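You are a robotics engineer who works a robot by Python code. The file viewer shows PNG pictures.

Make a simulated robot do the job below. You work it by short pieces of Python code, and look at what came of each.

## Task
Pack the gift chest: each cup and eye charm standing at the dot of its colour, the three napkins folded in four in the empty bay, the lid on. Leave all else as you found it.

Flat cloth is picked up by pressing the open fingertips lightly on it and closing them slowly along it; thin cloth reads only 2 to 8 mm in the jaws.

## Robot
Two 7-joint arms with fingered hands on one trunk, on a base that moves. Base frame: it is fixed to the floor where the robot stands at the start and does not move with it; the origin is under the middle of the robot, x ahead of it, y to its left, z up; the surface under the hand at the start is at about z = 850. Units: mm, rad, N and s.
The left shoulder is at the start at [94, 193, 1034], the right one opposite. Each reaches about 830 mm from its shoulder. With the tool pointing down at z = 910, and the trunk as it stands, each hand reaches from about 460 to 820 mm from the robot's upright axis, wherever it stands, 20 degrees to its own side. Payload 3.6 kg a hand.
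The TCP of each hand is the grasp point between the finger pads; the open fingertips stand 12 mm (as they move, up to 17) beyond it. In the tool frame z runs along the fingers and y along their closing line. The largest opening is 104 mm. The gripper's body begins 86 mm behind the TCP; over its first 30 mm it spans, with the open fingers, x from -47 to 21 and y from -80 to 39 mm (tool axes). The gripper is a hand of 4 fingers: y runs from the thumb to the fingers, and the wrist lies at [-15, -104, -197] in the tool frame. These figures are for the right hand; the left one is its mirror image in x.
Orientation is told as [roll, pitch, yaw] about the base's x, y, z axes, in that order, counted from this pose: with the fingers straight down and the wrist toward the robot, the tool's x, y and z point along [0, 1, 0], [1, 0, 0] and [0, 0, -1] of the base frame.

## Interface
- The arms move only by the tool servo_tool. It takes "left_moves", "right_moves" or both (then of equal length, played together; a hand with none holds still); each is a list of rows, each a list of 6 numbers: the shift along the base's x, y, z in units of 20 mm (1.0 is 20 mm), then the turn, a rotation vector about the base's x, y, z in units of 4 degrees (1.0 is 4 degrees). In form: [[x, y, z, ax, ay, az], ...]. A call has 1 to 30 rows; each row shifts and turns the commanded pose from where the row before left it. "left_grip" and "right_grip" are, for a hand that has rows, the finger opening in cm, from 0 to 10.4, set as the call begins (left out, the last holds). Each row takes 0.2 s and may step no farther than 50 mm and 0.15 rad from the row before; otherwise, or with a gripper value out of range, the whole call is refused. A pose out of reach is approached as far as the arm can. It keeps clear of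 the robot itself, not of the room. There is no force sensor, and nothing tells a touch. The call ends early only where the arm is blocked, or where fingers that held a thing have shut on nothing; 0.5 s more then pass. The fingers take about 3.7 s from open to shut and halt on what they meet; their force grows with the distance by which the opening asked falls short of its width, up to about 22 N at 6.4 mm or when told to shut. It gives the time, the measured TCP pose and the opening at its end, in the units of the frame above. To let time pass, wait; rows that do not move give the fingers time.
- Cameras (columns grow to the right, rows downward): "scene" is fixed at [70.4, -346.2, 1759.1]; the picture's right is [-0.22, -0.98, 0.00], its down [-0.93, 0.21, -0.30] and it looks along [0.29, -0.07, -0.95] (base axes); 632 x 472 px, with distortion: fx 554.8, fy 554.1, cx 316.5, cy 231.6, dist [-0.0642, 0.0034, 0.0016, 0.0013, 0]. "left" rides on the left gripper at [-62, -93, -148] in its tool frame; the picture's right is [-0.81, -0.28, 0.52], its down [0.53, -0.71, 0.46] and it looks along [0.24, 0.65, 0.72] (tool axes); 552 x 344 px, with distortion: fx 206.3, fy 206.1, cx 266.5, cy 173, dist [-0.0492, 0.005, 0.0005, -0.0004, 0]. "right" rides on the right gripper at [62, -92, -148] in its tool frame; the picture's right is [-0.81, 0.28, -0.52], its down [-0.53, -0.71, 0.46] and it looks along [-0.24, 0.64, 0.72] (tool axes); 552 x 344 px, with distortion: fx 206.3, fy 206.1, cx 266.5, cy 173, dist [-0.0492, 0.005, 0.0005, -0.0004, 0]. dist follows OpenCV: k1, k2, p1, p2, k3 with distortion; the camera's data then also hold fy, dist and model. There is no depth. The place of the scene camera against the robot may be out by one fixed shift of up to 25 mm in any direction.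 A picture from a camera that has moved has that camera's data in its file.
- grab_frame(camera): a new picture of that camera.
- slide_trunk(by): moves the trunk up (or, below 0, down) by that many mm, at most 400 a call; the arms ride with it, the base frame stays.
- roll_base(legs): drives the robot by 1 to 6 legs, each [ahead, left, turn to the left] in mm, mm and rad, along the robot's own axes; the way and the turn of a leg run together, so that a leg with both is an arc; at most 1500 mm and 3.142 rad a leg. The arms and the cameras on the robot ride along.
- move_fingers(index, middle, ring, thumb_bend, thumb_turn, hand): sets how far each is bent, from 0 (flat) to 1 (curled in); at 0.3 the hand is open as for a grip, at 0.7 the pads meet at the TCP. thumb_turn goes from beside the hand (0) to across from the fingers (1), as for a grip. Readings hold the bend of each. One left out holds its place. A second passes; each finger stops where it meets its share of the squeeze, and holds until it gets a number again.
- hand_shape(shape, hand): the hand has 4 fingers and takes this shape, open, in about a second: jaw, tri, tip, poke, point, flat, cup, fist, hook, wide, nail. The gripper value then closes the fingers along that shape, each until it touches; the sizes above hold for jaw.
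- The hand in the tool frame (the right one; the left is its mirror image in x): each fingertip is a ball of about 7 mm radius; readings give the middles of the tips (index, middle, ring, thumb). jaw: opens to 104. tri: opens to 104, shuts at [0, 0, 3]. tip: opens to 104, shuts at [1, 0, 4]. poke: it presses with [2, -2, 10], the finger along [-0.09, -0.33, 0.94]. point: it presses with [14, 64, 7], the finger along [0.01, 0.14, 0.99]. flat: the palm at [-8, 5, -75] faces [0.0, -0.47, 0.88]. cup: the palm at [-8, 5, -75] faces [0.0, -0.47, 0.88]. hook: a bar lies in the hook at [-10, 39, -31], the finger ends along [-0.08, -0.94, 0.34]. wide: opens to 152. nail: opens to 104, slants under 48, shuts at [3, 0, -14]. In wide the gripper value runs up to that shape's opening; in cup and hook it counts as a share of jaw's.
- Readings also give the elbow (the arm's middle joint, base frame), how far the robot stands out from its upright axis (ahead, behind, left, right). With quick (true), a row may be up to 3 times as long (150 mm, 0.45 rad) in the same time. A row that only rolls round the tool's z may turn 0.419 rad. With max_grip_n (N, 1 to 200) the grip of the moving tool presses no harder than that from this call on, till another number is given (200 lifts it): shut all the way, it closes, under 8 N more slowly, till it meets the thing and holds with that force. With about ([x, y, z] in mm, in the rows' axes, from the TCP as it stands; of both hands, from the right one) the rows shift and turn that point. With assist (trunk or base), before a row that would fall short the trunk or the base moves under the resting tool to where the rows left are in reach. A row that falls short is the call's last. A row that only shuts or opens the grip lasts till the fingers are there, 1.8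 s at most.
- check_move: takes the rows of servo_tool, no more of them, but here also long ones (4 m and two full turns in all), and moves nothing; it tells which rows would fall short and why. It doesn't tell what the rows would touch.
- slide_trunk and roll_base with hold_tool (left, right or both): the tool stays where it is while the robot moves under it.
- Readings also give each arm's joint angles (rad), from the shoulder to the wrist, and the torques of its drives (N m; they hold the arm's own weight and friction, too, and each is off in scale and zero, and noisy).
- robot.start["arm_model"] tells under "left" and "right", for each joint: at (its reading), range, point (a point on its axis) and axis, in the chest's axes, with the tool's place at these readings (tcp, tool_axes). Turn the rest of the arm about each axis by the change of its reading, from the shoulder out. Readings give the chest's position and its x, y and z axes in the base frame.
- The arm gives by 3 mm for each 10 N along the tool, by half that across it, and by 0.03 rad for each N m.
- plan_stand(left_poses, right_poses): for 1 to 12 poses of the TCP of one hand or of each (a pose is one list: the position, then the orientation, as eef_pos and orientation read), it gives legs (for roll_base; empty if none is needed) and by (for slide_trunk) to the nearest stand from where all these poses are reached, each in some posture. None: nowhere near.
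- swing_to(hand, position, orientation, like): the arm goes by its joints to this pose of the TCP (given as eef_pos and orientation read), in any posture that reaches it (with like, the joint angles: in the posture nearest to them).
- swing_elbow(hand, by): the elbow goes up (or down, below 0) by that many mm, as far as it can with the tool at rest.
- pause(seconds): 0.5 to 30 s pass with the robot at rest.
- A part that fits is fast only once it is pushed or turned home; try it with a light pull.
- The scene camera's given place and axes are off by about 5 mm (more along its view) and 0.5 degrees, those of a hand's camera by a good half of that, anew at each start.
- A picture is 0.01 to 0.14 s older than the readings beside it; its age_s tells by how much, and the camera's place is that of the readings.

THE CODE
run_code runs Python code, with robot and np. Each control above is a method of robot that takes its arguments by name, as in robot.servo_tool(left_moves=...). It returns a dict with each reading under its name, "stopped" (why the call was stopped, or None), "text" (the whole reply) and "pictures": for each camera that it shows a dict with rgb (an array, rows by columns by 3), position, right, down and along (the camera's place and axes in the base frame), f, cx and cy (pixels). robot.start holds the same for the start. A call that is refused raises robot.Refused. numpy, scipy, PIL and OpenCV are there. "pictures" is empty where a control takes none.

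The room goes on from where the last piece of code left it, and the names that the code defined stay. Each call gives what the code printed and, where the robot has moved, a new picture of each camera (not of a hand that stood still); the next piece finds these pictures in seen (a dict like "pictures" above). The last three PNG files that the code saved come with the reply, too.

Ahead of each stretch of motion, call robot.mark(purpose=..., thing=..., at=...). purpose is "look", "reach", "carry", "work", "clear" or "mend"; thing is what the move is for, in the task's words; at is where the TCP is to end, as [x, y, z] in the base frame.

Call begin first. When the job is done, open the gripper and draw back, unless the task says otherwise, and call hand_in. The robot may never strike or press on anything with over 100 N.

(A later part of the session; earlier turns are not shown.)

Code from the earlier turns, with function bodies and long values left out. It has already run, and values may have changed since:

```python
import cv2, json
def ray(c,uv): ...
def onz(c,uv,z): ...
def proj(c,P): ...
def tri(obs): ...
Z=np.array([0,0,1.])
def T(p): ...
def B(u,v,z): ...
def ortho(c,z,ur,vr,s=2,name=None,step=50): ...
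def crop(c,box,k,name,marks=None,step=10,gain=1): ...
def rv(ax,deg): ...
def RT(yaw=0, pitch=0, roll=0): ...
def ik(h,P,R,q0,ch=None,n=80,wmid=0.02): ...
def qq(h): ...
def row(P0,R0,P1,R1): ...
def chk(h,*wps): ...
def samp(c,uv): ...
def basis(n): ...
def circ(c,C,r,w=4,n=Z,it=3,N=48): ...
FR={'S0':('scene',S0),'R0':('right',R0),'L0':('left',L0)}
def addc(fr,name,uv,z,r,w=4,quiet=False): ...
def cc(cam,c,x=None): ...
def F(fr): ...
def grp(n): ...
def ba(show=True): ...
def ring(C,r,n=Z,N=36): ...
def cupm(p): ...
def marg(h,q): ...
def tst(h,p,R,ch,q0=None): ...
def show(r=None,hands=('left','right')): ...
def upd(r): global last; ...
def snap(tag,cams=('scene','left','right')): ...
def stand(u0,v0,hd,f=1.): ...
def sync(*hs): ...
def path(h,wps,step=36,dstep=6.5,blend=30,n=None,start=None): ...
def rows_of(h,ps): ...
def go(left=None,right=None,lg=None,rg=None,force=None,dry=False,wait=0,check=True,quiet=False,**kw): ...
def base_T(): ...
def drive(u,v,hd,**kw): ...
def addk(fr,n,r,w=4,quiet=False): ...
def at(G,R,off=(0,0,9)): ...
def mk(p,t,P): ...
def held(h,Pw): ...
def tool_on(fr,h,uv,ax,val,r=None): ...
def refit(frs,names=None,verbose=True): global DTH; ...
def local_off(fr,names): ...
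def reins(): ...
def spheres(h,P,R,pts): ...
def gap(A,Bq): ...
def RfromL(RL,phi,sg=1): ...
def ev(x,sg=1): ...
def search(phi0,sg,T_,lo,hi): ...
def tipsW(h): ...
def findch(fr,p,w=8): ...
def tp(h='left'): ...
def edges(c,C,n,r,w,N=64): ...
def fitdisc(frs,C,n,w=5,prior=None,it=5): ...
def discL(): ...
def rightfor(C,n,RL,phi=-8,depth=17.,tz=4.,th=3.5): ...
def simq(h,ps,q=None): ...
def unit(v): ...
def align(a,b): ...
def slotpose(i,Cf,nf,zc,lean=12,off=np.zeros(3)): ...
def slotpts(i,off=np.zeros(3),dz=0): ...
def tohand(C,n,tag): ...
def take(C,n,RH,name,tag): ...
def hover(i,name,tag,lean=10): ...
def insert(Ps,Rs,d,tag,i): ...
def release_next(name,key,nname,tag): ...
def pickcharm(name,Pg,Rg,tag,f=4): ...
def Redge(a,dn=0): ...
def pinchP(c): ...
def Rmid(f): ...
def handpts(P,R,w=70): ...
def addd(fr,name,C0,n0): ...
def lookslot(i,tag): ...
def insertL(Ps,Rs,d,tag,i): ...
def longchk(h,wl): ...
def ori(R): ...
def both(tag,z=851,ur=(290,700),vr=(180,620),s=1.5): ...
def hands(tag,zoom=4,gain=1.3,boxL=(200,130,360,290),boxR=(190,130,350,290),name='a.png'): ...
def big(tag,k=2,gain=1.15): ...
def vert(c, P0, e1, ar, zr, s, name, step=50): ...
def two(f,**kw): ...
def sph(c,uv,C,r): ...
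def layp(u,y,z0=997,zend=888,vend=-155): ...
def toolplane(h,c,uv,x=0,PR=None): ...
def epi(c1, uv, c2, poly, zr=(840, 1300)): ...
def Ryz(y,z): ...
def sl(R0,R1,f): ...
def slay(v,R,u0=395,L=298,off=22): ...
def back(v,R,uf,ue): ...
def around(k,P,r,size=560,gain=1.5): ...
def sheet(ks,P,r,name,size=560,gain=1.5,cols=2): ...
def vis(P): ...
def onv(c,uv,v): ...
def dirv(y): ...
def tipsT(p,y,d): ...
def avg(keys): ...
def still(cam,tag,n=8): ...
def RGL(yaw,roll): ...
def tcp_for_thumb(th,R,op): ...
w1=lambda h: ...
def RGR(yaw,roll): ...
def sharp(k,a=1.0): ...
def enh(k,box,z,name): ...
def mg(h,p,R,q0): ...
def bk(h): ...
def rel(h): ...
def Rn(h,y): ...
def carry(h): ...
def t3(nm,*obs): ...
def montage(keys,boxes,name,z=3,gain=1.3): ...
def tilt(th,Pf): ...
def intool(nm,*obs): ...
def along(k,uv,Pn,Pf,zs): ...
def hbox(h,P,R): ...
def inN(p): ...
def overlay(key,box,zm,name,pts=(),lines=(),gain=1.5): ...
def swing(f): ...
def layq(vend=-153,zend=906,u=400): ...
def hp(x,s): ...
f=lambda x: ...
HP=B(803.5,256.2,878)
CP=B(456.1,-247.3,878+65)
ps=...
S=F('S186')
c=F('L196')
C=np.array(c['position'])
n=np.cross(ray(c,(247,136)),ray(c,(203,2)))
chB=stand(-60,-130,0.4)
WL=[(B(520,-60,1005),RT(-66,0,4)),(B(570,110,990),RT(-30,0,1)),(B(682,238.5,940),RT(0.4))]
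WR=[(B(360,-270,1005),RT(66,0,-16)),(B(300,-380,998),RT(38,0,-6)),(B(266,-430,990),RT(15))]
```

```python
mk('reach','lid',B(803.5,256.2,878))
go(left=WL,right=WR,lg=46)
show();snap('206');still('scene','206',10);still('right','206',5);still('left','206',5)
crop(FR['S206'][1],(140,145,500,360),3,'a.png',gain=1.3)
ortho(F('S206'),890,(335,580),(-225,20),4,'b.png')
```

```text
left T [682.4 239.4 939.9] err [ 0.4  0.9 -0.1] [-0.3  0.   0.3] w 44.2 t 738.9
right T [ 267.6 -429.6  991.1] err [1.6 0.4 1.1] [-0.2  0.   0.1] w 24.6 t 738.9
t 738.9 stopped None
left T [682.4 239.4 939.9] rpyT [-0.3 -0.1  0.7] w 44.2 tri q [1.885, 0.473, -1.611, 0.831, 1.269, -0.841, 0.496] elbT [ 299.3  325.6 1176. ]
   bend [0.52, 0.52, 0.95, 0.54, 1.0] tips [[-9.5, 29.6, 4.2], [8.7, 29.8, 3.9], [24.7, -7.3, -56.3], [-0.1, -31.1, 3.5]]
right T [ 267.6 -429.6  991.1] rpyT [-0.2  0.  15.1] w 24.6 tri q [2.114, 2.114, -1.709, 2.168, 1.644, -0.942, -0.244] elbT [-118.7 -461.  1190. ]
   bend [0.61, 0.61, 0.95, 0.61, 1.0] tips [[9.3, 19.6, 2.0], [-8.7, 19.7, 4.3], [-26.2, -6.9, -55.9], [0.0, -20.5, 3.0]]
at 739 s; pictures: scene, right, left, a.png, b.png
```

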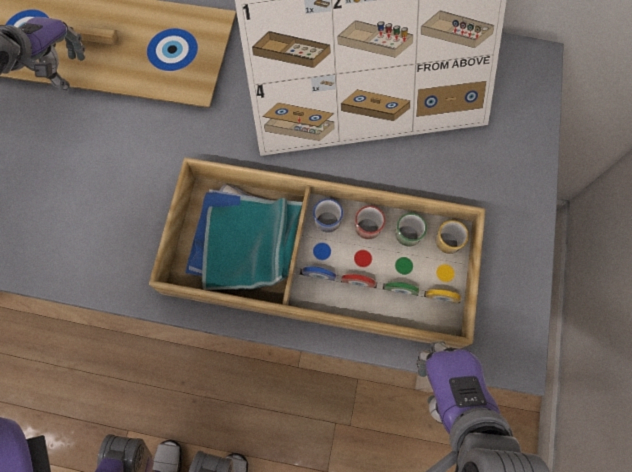

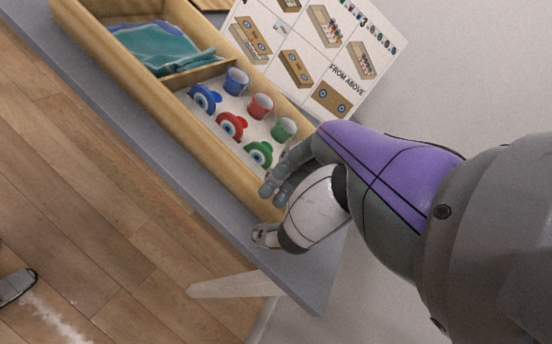

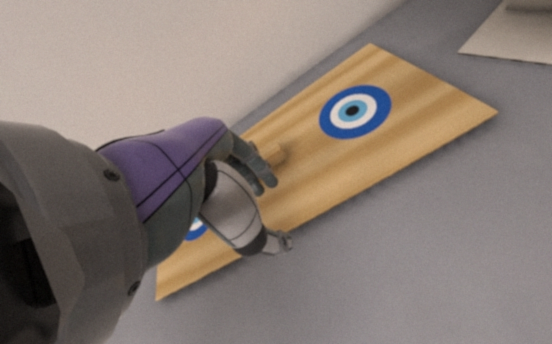

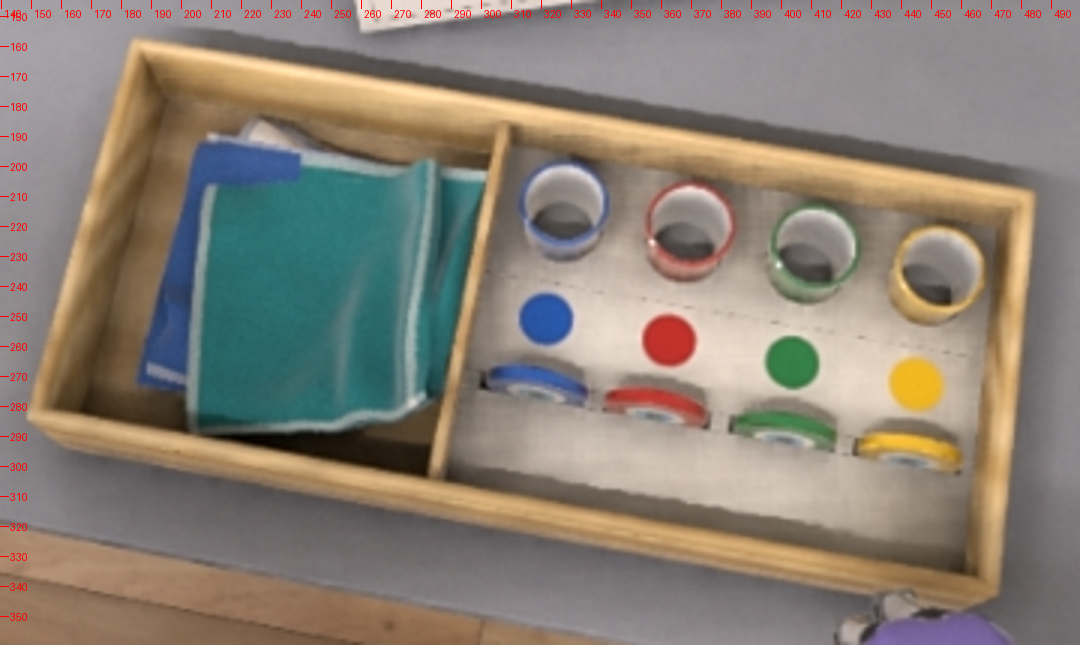

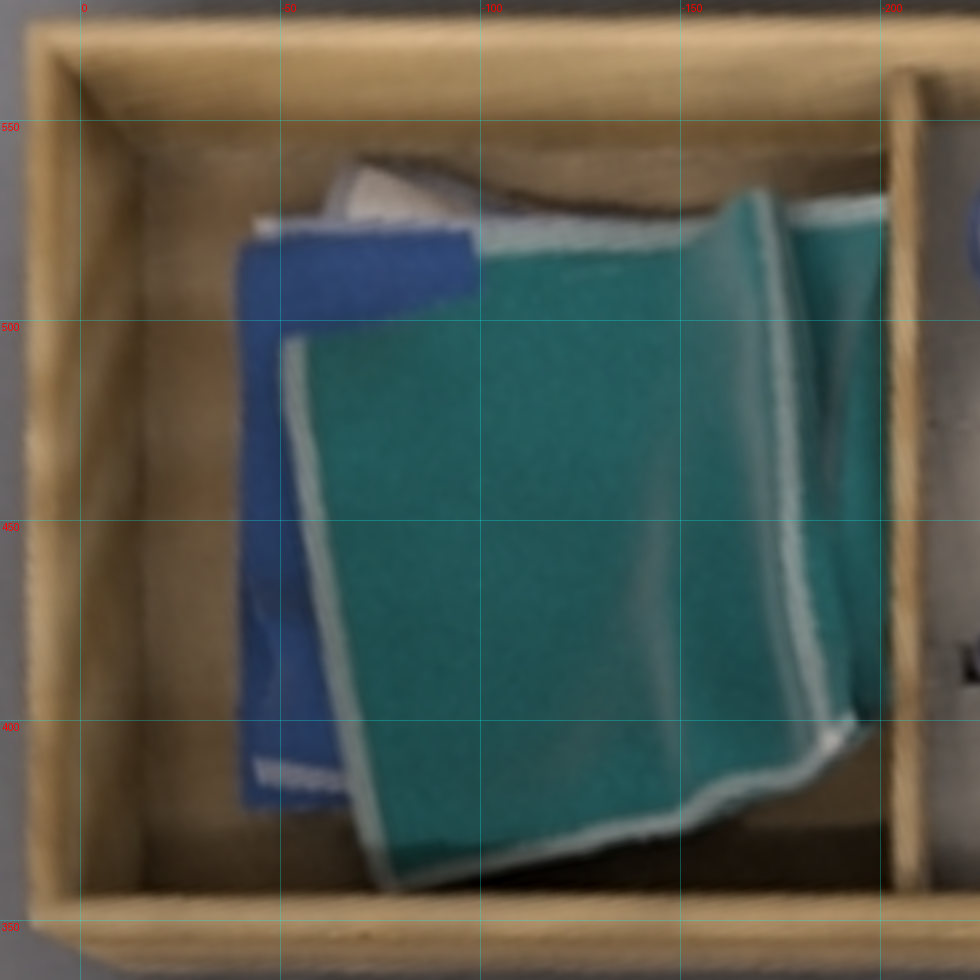

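```python
ks=[k for k in FR if k[0]=='S' and k[1:].isdigit() and 85<=int(k[1:])<=186];print(ks)
ortho(F('S186'),880,(335,580),(-225,20),4,'a.png')
for k in ks:
    im=ortho(F(k),870,(400,500),(-150,-50),.2).reshape(-1,3).mean(0);print(k,im.round().astype(int).tolist(),end='; ')
```

```text
['S85', 'S86', 'S87', 'S88', 'S89', 'S90', 'S91', 'S92', 'S93', 'S94', 'S95', 'S96', 'S97', 'S98', 'S99', 'S100', 'S101', 'S102', 'S103', 'S107', 'S108', 'S109', 'S110', 'S112', 'S113', 'S114', 'S115', 'S116', 'S117', 'S118', 'S119', 'S120', 'S121', 'S124', 'S125', 'S126', 'S127', 'S135', 'S141', 'S142', 'S143', 'S144', 'S145', 'S146', 'S147', 'S148', 'S151', 'S159', 'S163', 'S166', 'S167', 'S168', 'S169', 'S170', 'S172', 'S173', 'S174', 'S175', 'S176', 'S177', 'S178', 'S179', 'S183', 'S184', 'S185', 'S186']
S85 [119, 98, 85]; S86 [113, 88, 58]; S87 [109, 84, 55]; S88 [92, 79, 67]; S89 [94, 79, 65]; S90 [94, 80, 65]; S91 [121, 102, 141]; S92 [122, 104, 126]; S93 [107, 93, 110]; S94 [108, 94, 127]; S95 [93, 74, 72]; S96 [109, 93, 108]; S97 [137, 108, 74]; S98 [137, 108, 74]; S99 [135, 107, 73]; S100 [105, 90, 124]; S101 [73, 66, 78]; S102 [150, 142, 137]; S103 [116, 108, 102]; S107 [107, 100, 93]; S108 [113, 105, 101]; S109 [113, 105, 100]; S110 [113, 105, 100]; S112 [106, 97, 101]; S113 [114, 106, 100]; S114 [113, 106, 100]; S115 [107, 102, 101]; S116 [140, 133, 131]; S117 [136, 128, 123]; S118 [109, 103, 99]; S119 [108, 101, 97]; S120 [108, 101, 97]; S121 [112, 105, 102]; S124 [111, 105, 101]; S125 [105, 99, 98]; S126 [114, 105, 122]; S127 [114, 105, 122]; S135 [143, 135, 130]; S141 [141, 133, 128]; S142 [144, 136, 131]; S143 [144, 136, 131]; S144 [152, 143, 138]; S145 [152, 144, 139]; S146 [152, 144, 139]; S147 [152, 144, 139]; S148 [152, 144, 139]; S151 [117, 111, 109]; S159 [128,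 120, 115]; S163 [32, 48, 77]; S166 [29, 44, 70]; S167 [30, 44, 70]; S168 [32, 47, 74]; S169 [90, 81, 102]; S170 [74, 74, 92]; S172 [41, 60, 96]; S173 [41, 61, 98]; S174 [41, 61, 98]; S175 [43, 63, 101]; S176 [43, 63, 101]; S177 [42, 62, 100]; S178 [42, 62, 100]; S179 [42, 62, 100]; S183 [48, 63, 94]; S184 [38, 56, 90]; S185 [39, 57, 91]; S186 [46, 59, 84];
at 739 s; pictures: a.png
```

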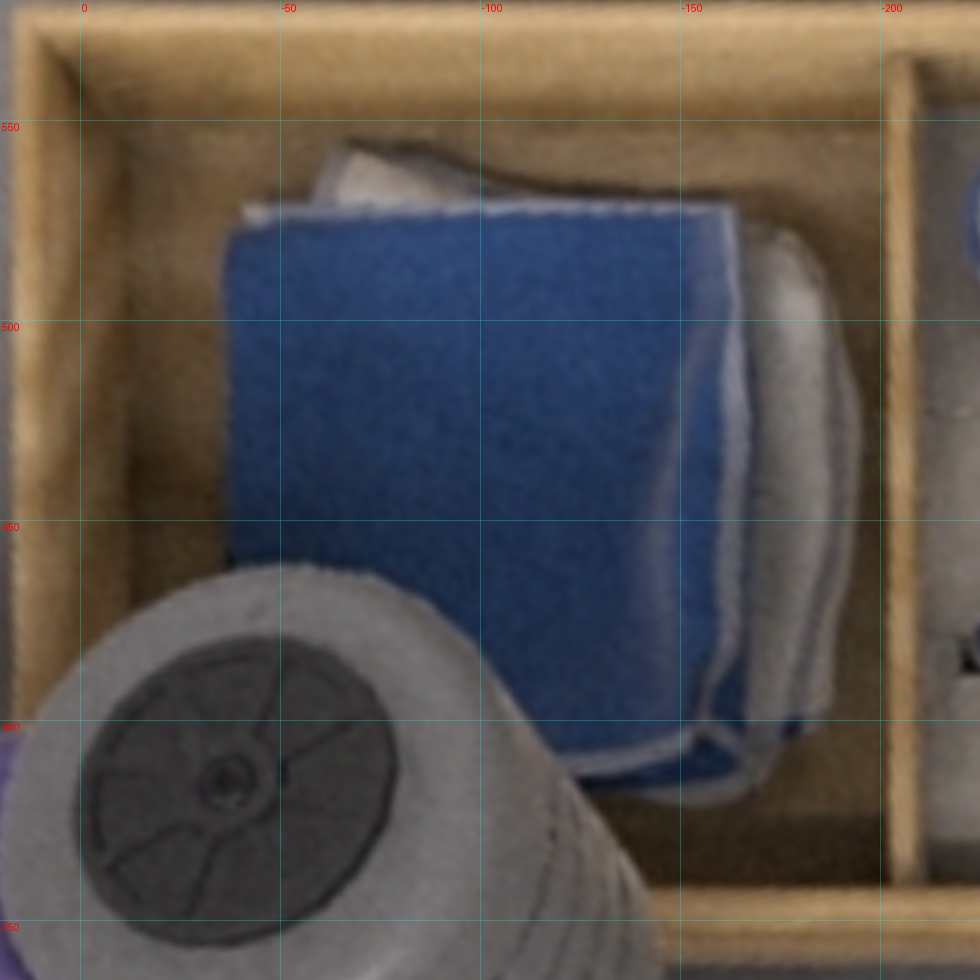

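```python
ortho(F('S145'),868,(335,580),(-225,20),4,'a.png');ortho(F('S175'),878,(335,580),(-225,20),4,'b.png')
crop(FR['R206'][1],(90,0,240,100),7,'c.png',gain=1.5)
```

```text
at 739 s; pictures: a.png, b.png, c.png
```

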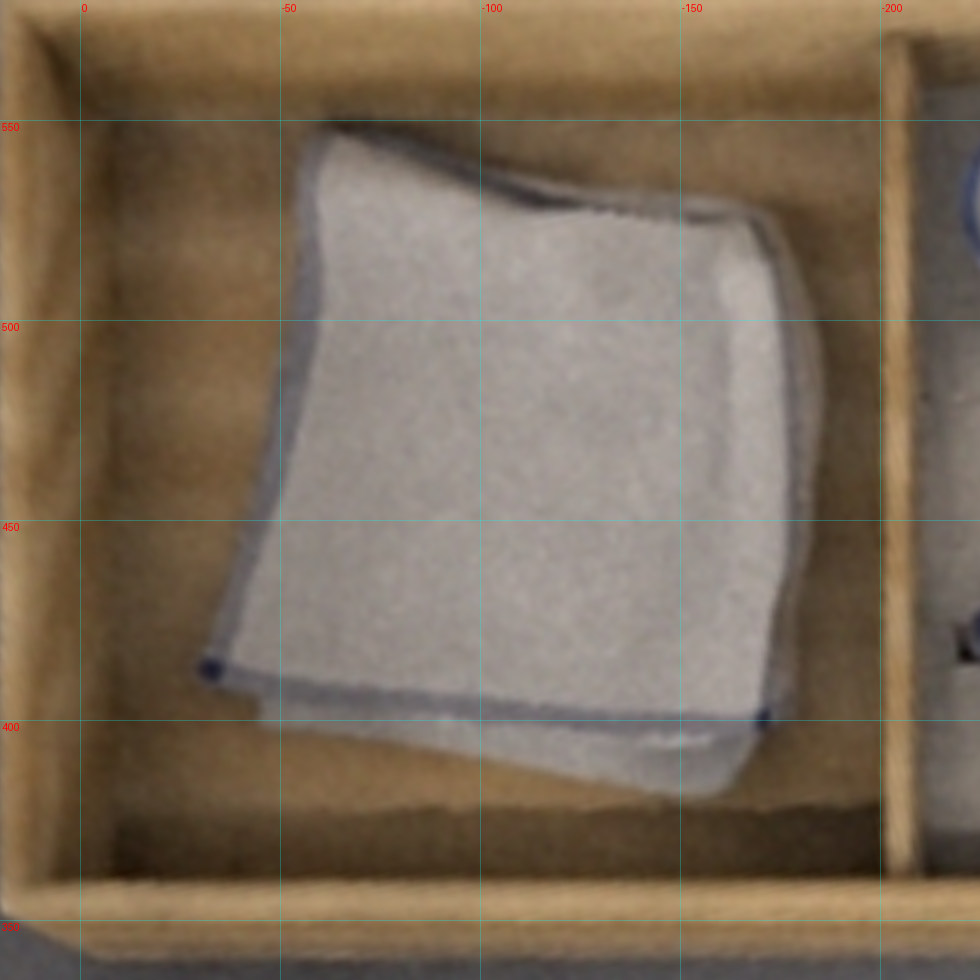

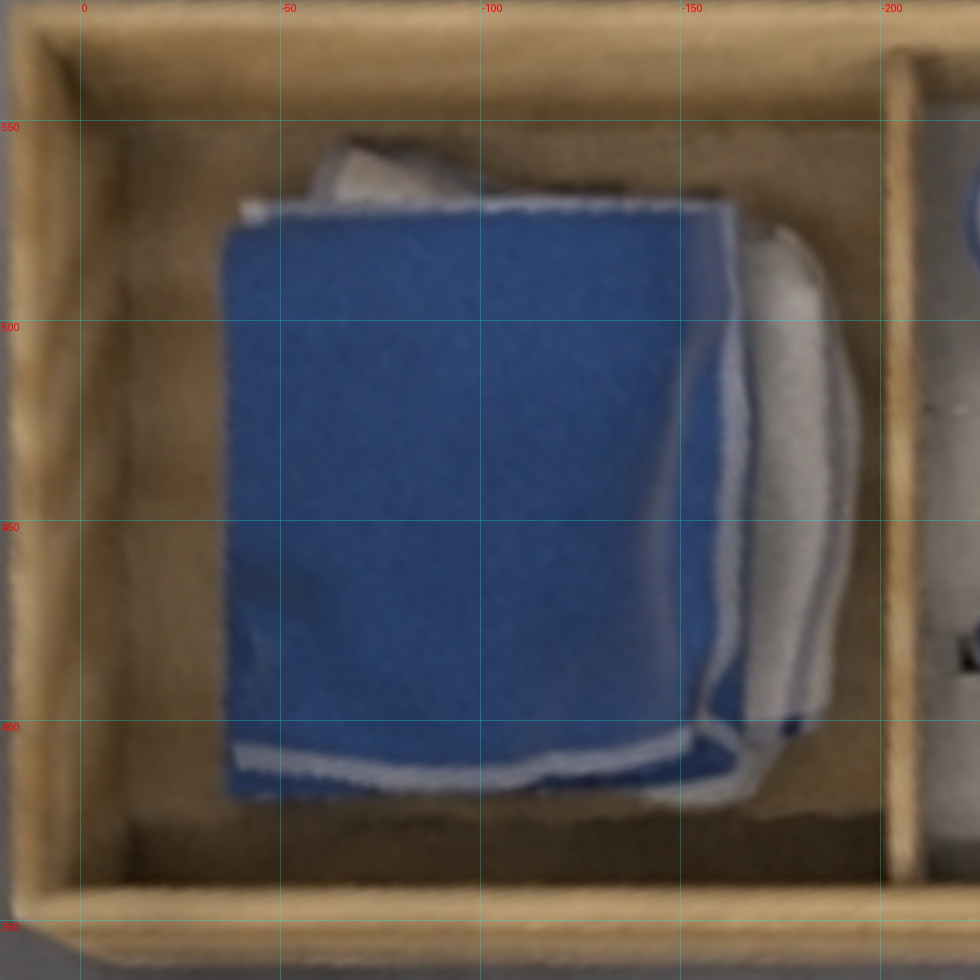

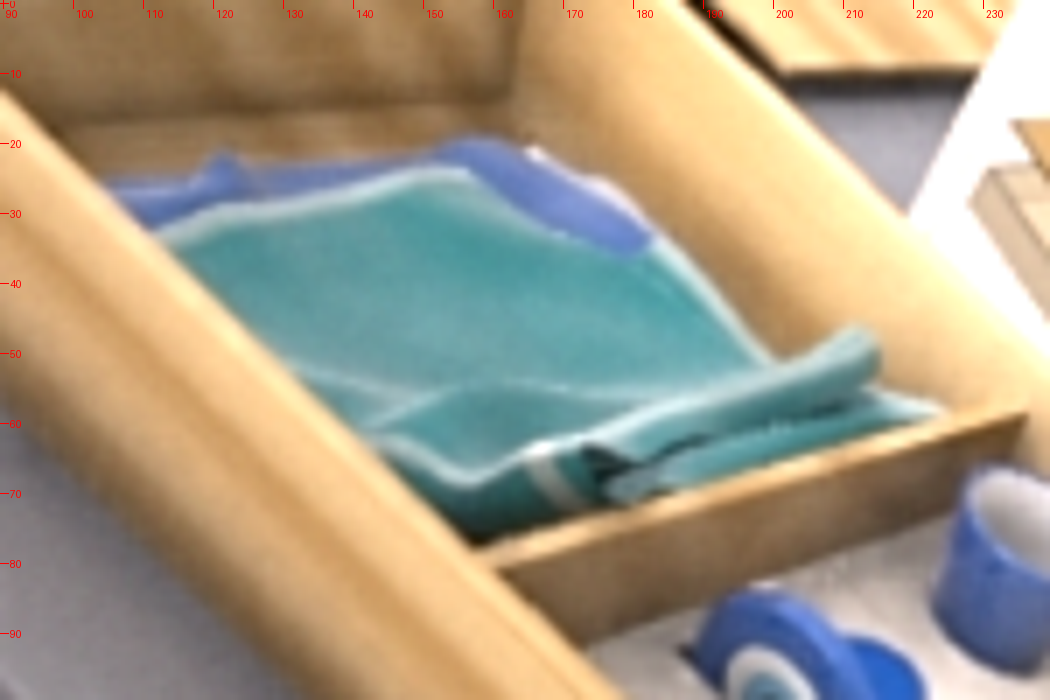

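```python
RF=RT(92)
WR=[(B(390,-310,1005),RT(48)),(B(490,-190,985),RT(86)),(B(503,-173,945),RF,18)]
go(right=WR,dry=True)
mk('mend','teal napkin',B(503,-173,908))
go(right=WR,rg=18)
snap('207',('right','scene'));still('right','207',8)
crop(FR['R207'][1],(130,130,330,320),5,'a.png',gain=1.7);show()
```

```text
15 rows: every row is in reach
right fingertips at the last pose, as now bent (base frame): [[394.0, -337.0, 943.0], [410.0, -344.0, 942.0], [416.0, -374.0, 1002.0], [388.0, -377.0, 943.0]]
right T [ 504.9 -171.4  946.1] err [1.9 1.6 1.1] [ 0.3 -0.1 -0.2] w 16.3 t 742.4
t 742.4 stopped None
left T [682.4 238.8 940.1] rpyT [-0.2 -0.2  0.6] w 44.2 tri q [1.885, 0.475, -1.613, 0.836, 1.265, -0.841, 0.501] elbT [ 299.3  325.6 1176. ]
   bend [0.52, 0.52, 0.95, 0.54, 1.0] tips [[-9.5, 29.6, 4.2], [8.7, 29.8, 3.9], [24.7, -7.3, -56.3], [-0.1, -31.1, 3.5]]
right T [ 504.9 -171.4  946.1] rpyT [ 0.  -0.3 91.8] w 16.3 tri q [1.939, 0.785, -1.698, 1.237, 2.225, -1.176, -1.326] elbT [ 256.5 -376.1 1192. ]
   bend [0.63, 0.63, 0.95, 0.64, 1.0] tips [[9.4, 15.9, 4.3], [-8.8, 16.4, 4.4], [-25.1, -7.4, -55.2], [0.3, -15.2, 3.1]]
at 742 s; pictures: scene, right, a.png
```

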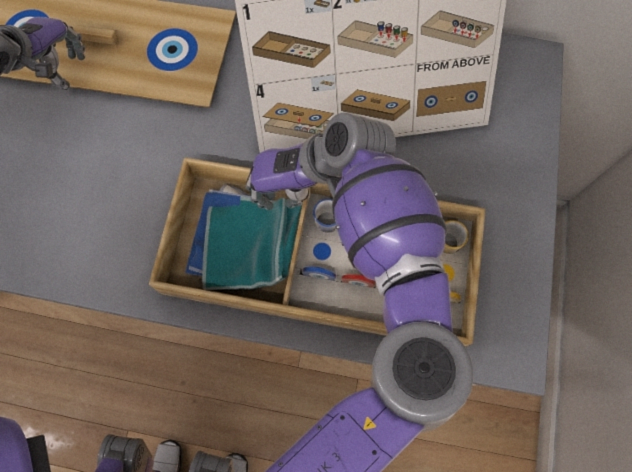

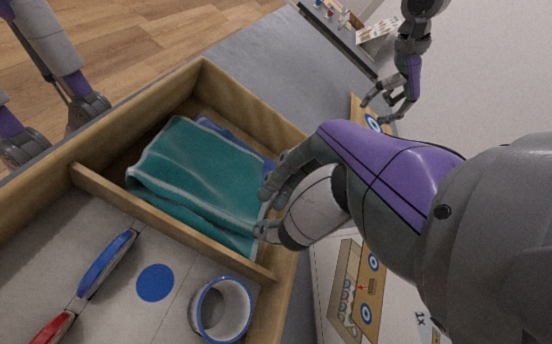

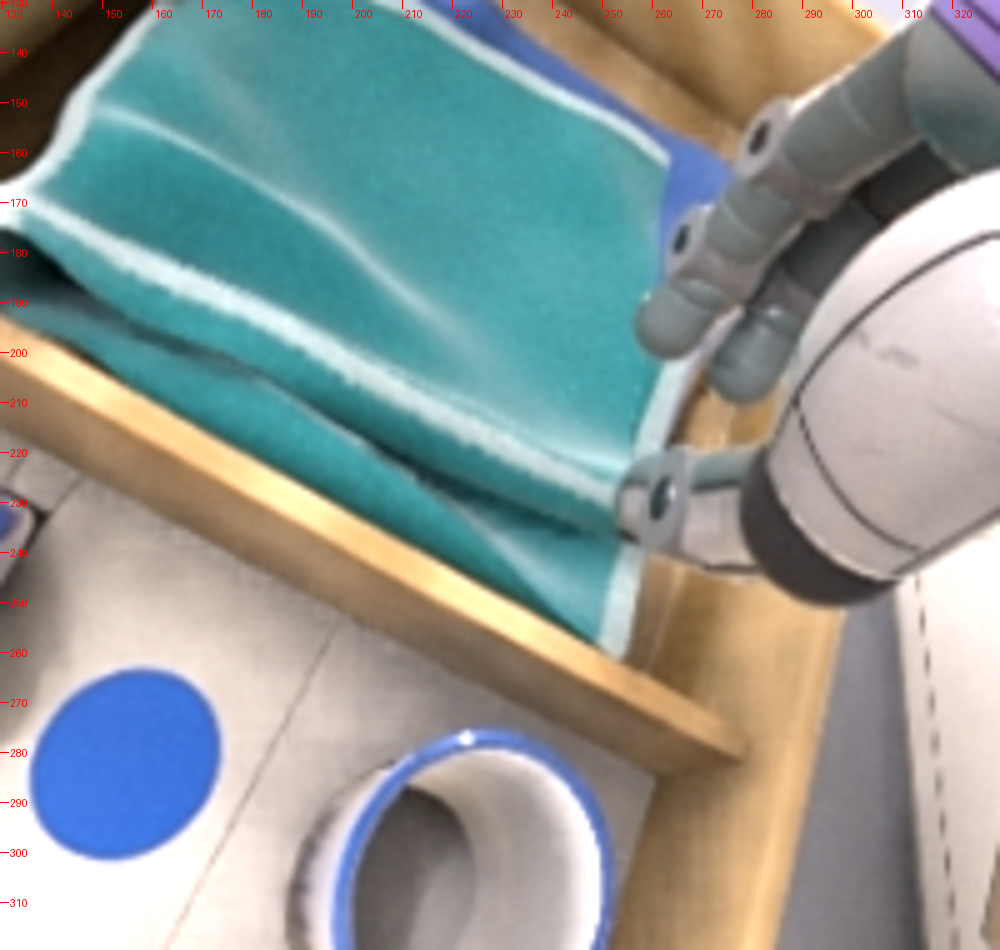

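```python
def plane_hit(k1,uv,k2,a,b):
    c1=F(k1);c2=F(k2);C1=np.array(c1['position']);C2=np.array(c2['position']);n=np.cross(ray(c2,a),ray(c2,b));d=ray(c1,uv)
    return C1+d*((C2-C1)@n)/(d@n)
for uv in ((250,229),(240,224),(228,217.5),(215,211)):
    print('stripe',uv,T(plane_hit('R207',uv,'L204',(306,247),(338,223.5))).round(1))
print('roll underside edge',[T(onz(F('R207'),(240,232),z)).round().tolist() for z in (900,904)])
print('lower roll end',T(tri([(F('R207'),(254,260)),(F('L204'),(295,226))])[0]).round(1))
print('outer corner',T(tri([(F('R207'),(264,161)),(F('S206'),(207,206))])[0]).round(1))
```

```text
stripe (250, 229) [ 508.3 -175.3  907.1]
stripe (240, 224) [ 496.3 -176.4  907.6]
stripe (228, 217.5) [ 482.2 -177.6  908.6]
stripe (215, 211) [ 467.8 -178.9  909.1]
roll underside edge [[502.0, -180.0, 900.0], [501.0, -182.0, 904.0]]
lower roll end [ 522.1 -202.4  911. ]
outer corner [503.4 -40.9 863.8]
at 742 s; pictures: none, as the robot has not moved
```

```python
go(right=[(B(503.5,-174.5,904.3),RF,12)])
snap('208',('right',));still('right','208',5)
go(right=[],rg=0,force=10,wait=4)
snap('209',('right','scene'));still('right','209',5);show()
montage(['R208','R209'],[(170,150,330,310)]*2,'a.png',z=4,gain=2.0)
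```

```text
right T [ 505.5 -173.3  905.5] err [2.  1.2 1.2] [ 0.2 -0.1 -0.2] w 16.3 t 743.7
right T [ 505.6 -173.2  905.6] err [2.1 1.3 1.3] [ 0.2 -0.1 -0.3] w 0.0 t 746.2
t 746.2 stopped None
left T [682.4 238.8 939.8] rpyT [-0.2 -0.2  0.6] w 44.2 tri q [1.885, 0.475, -1.613, 0.836, 1.265, -0.841, 0.501] elbT [ 299.3  325.6 1176. ]
   bend [0.52, 0.52, 0.95, 0.54, 1.0] tips [[-9.5, 29.6, 4.2], [8.7, 29.8, 3.9], [24.7, -7.3, -56.3], [-0.1, -31.1, 3.5]]
right T [ 505.6 -173.2  905.6] rpyT [ 0.  -0.2 91.7] w 0.0 tri q [1.85, 0.763, -1.682, 1.185, 2.21, -1.138, -1.386] elbT [ 258.1 -369.9 1170. ]
   bend [0.7, 0.69, 1.0, 0.7, 1.0] tips [[8.9, 2.0, 4.3], [-7.5, 6.1, 6.2], [-25.2, -5.4, -64.7], [-0.4, -8.9, 5.4]]
at 746 s; pictures: scene, right, a.png
```

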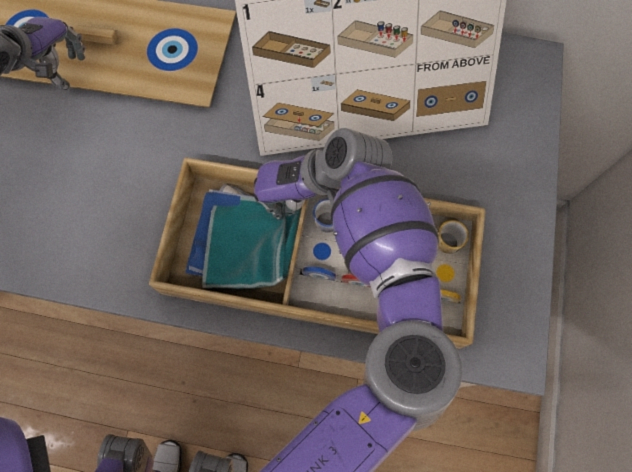

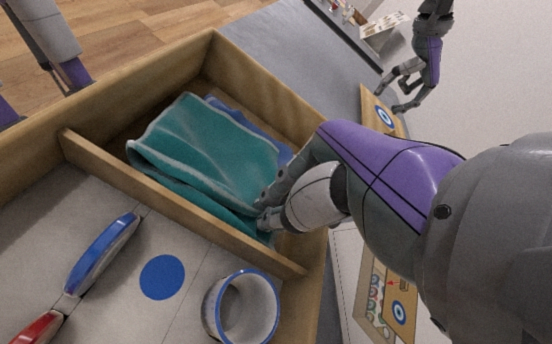

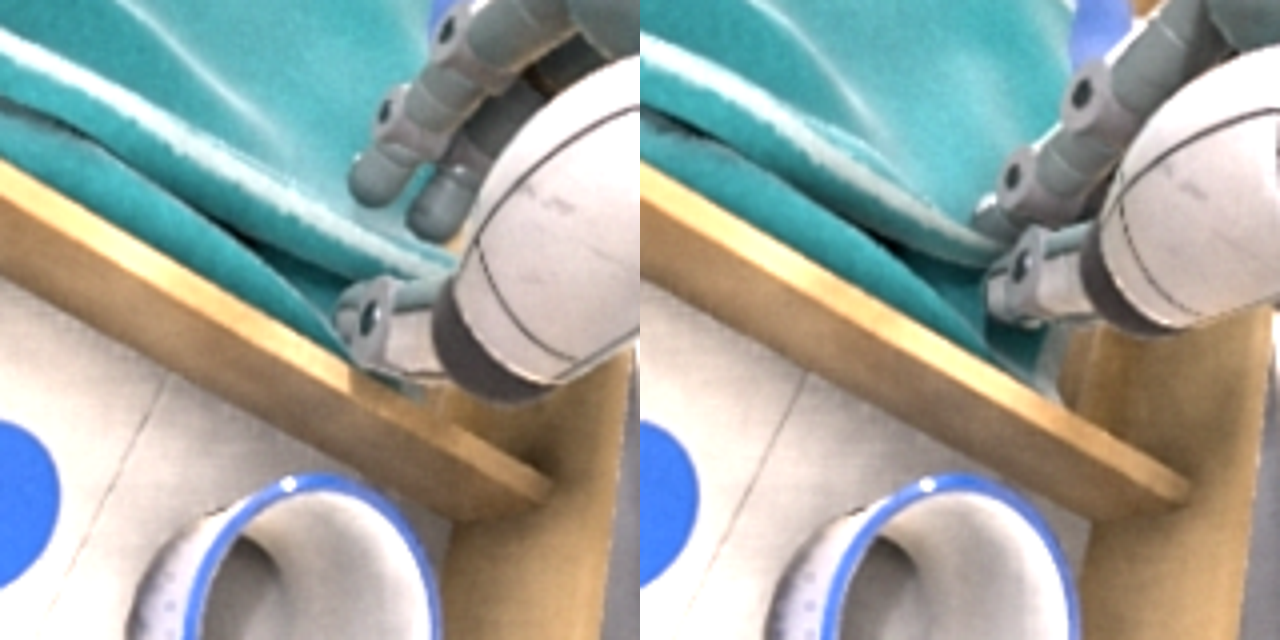

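```python
mk('mend','teal napkin',B(505,-196,922))
go(right=[(B(504,-180,916),RF,6),(B(505,-196.5,922),RF,6)],blend=4)
snap('210',('right','scene'));still('right','210',5);still('scene','210',8);show()
crop(FR['R210'][1],(100,60,330,290),4,'a.png',gain=1.9)
ortho(F('S210'),890,(335,580),(-225,20),4,'b.png')
```

```text
right T [ 507.3 -195.8  923.1] err [2.3 0.7 1.1] [-0.2  0.1  0.2] w 0.0 t 748.1
t 748.1 stopped None
left T [682.4 238.8 939.8] rpyT [-0.2 -0.2  0.6] w 44.2 tri q [1.88, 0.471, -1.613, 0.829, 1.267, -0.836, 0.497] elbT [ 299.7  324.7 1177. ]
   bend [0.52, 0.52, 0.95, 0.54, 1.0] tips [[-9.5, 29.6, 4.2], [8.7, 29.8, 3.9], [24.7, -7.3, -56.3], [-0.1, -31.1, 3.5]]
right T [ 507.3 -195.8  923.1] rpyT [ 0.   0.2 92.2] w 0.0 tri q [1.883, 0.787, -1.691, 1.157, 2.229, -1.196, -1.422] elbT [ 253.7 -377.3 1181. ]
   bend [0.69, 0.69, 1.0, 0.7, 1.0] tips [[8.9, 2.0, 4.3], [-7.5, 6.1, 6.2], [-24.8, -4.4, -65.9], [-0.4, -8.9, 5.4]]
at 748 s; pictures: scene, right, a.png, b.png
```

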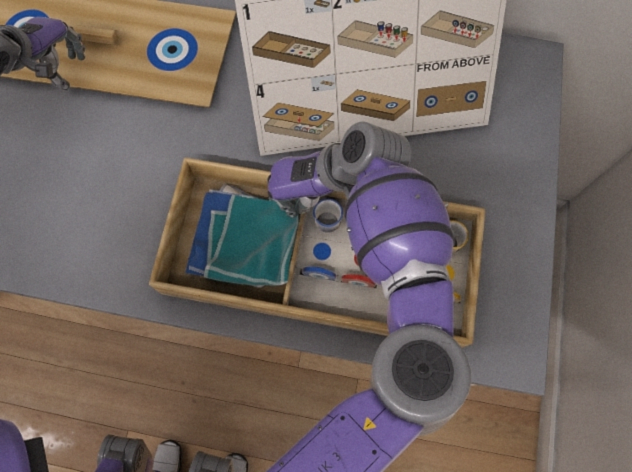

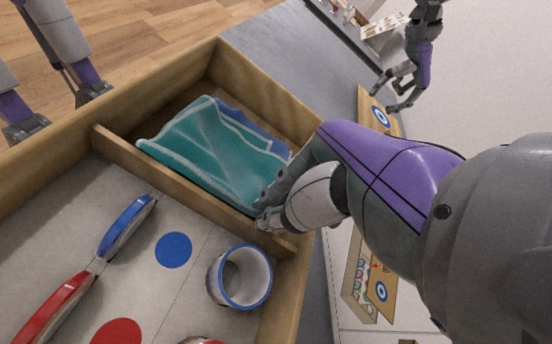

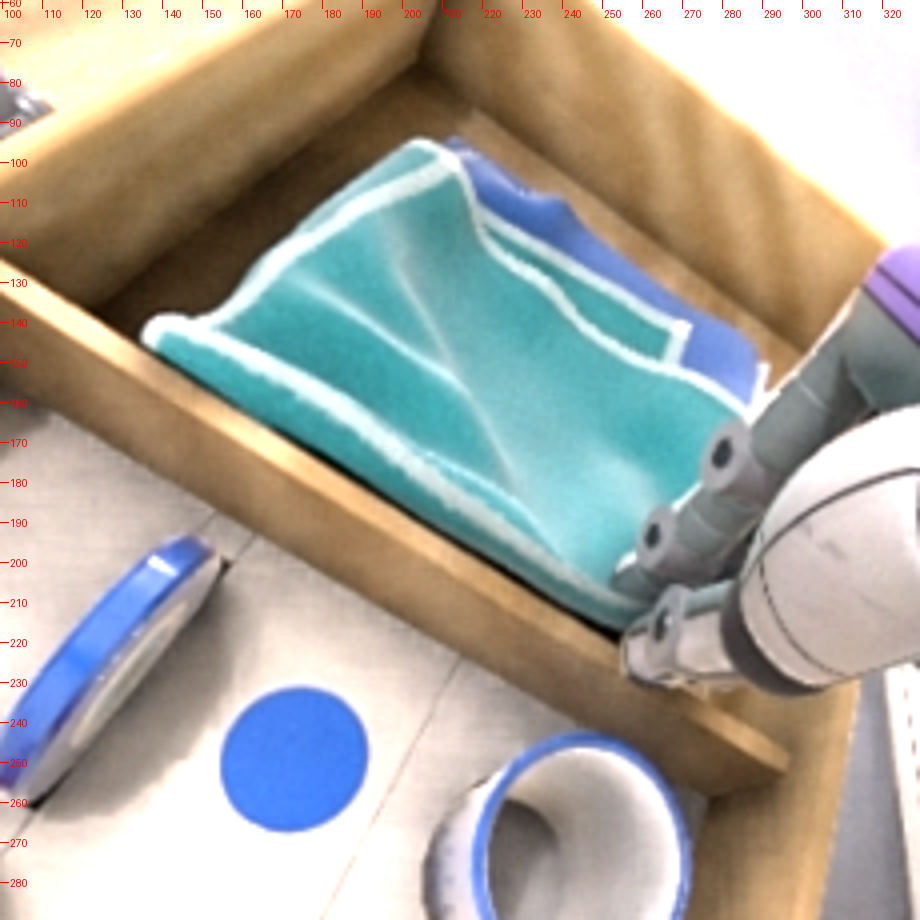

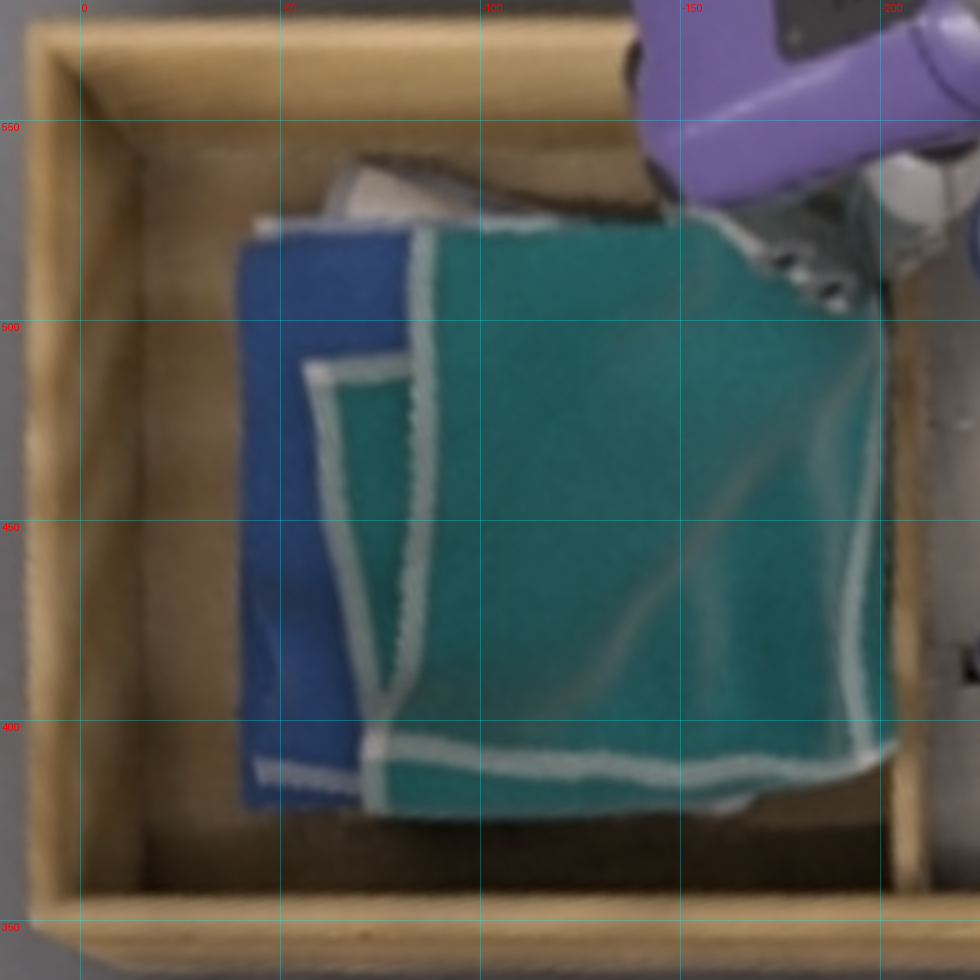

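```python
mk('clear','teal napkin',B(266,-430,990))
go(right=[(B(505,-190,921),RF,4)],rg=20,wait=1)
go(right=[(B(504,-190,965),RF,16),(B(470,-225,1000),RT(78)),(B(370,-335,1002),RT(45)),(B(266,-430,990),RT(15))],blend=14)
snap('211',('right','scene'));still('right','211',6);still('scene','211',10)
ortho(F('S211'),895,(335,580),(-225,20),4,'a.png')
crop(FR['R211'][1],(90,0,240,100),7,'b.png',gain=1.5)
```

```text
right T [ 507.1 -189.1  922.1] err [2.1 0.9 1.1] [-0.3  0.1  0.1] w 20.9 t 749.0
right T [ 268.3 -429.1  990.8] err [2.3 0.9 0.8] [-0.  -0.3  0.1] w 20.5 t 752.7
at 753 s; pictures: scene, right, a.png, b.png
```

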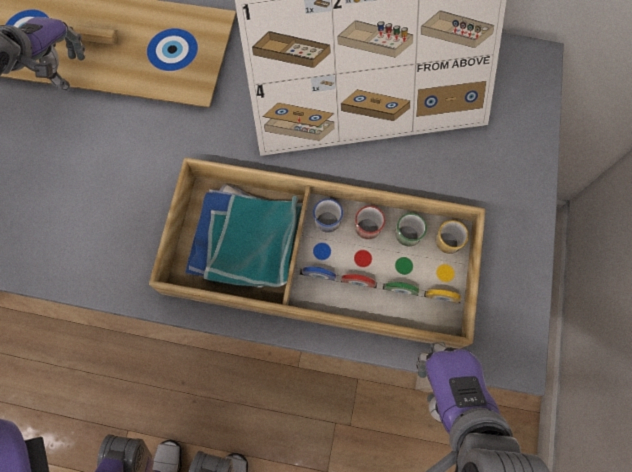

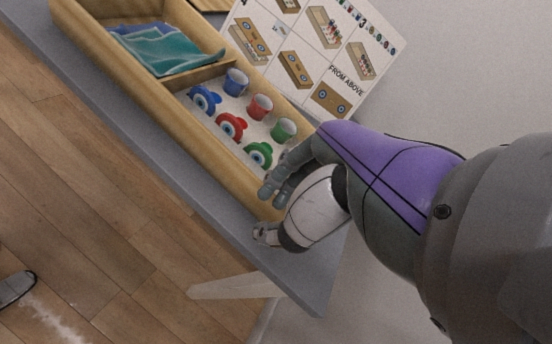

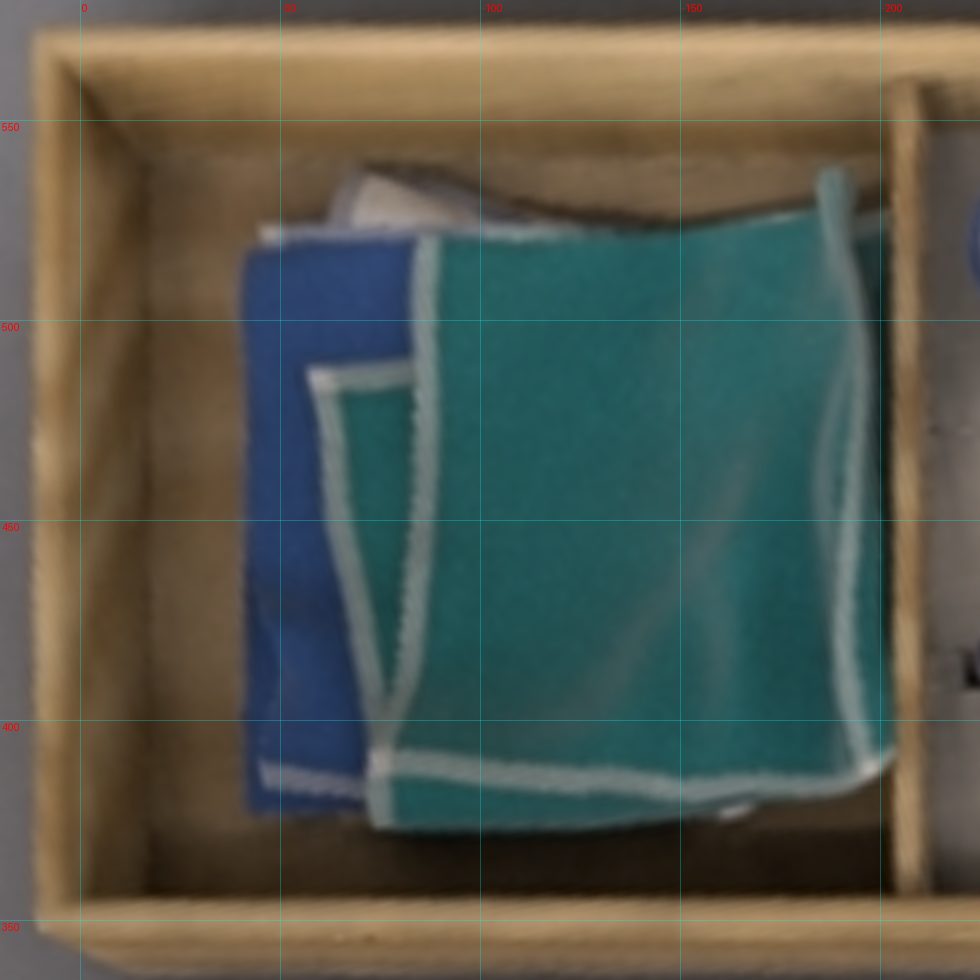

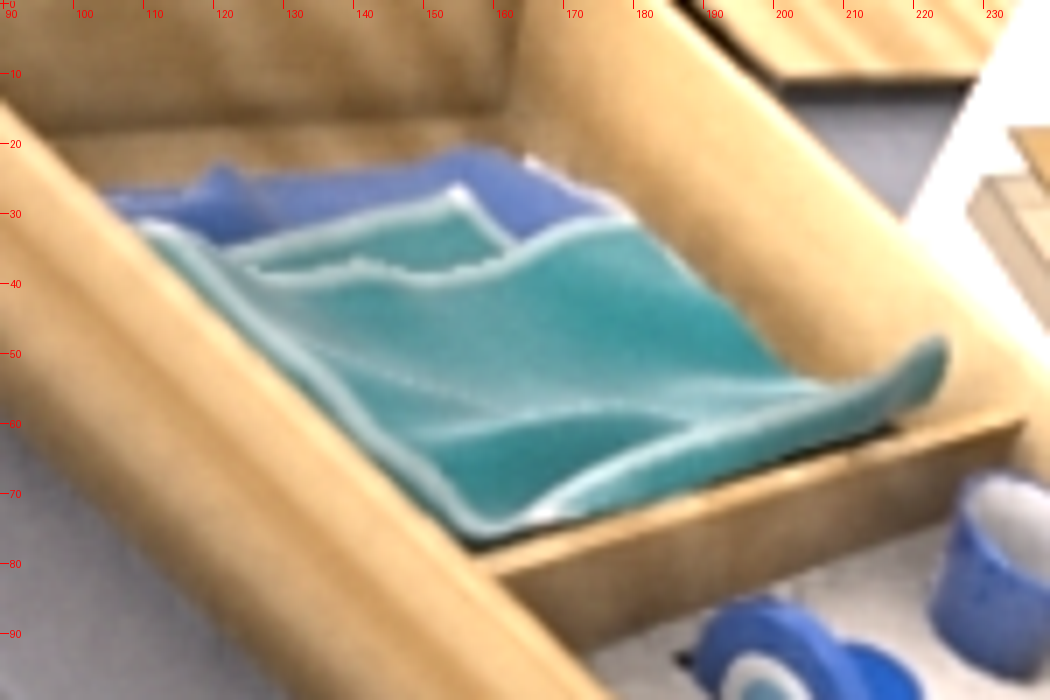

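```python
suv=proj(F('S211'),B(537.5,-188.5,895));t3('roll tip',('R211',(224,48)),('S211',tuple(suv)))
def edge_pts(key,z,a,b,out,w=7,n=40,sign=0,skip=(),chan=None):
    # find the outline between a and b (u,v) at height z; 'out' is the outward unit vector in (u,v)
    c=F(key);im=c['rgb'].astype('f4');res=[]
    g=(im[...,0]-im[...,2])/(im.sum(2)+1)*300 if chan is None else im.mean(2)
    for f in np.linspace(.06,.94,n):
        p=np.array(a)*(1-f)+np.array(b)*f
        ss=np.arange(-w,w+.01,.2);vals=np.zeros(len(ss))
        for dt in(-3,-1.5,0,1.5,3):
            t=np.array([-out[1],out[0]])*dt
            uv=np.array([proj(c,B(*(p+t+np.array(out)*s),z)) for s in ss],'f4')
            vals+=cv2.remap(g,uv[None,:,0],uv[None,:,1],cv2.INTER_CUBIC)[0]
        d=np.gradient(vals);d=-d if sign>=0 else d
        i=np.argmax(d);m=(d>.4*d[i])&(abs(np.arange(len(ss))-i)<12)
        res.append([*(p+np.array(out)*(ss[m]@d[m]/d[m].sum())),d[i]])
    return np.array(res)
def linefit(E,ax):
    x=E[:,1-ax];y=E[:,ax];m=np.ones(len(x),bool)
    for _ in range(4):
        k=np.polyfit(x[m],y[m],1);r=y-np.polyval(k,x);m=abs(r)<max(.5,2.2*1.48*np.median(abs(r[m])))
    return k,r[m].std(),m.sum()
for nm,a,b,out,ax,mid in (('far',(566,3),(566,-498),(1,0),0,-247.3),('left',(346,4),(566,4),(0,1),1,456),('right',(346,-498),(566,-498),(0,-1),1,456)):
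    for chan in (None,'g'):
        k,s,n=linefit(edge_pts('S211',918,a,b,out,chan=chan),ax);print(nm,chan,round(np.polyval(k,mid),2),'deg',round(np.degrees(k[0]),2),round(s,2),n)
ortho(F('S211'),918,(325,585),(-520,25),2.2,'a.png')
```

```text
roll tip [ 525. -191.  925.] [0.4, 0.4]
far None 566.55 deg -0.15 0.17 39
far g 563.73 deg -0.18 0.16 40
left None 4.53 deg 0.12 0.49 40
left g 3.67 deg -0.01 0.24 40
right None -498.43 deg 0.18 0.21 38
right g -496.71 deg 0.22 0.24 40
at 753 s; pictures: a.png
```

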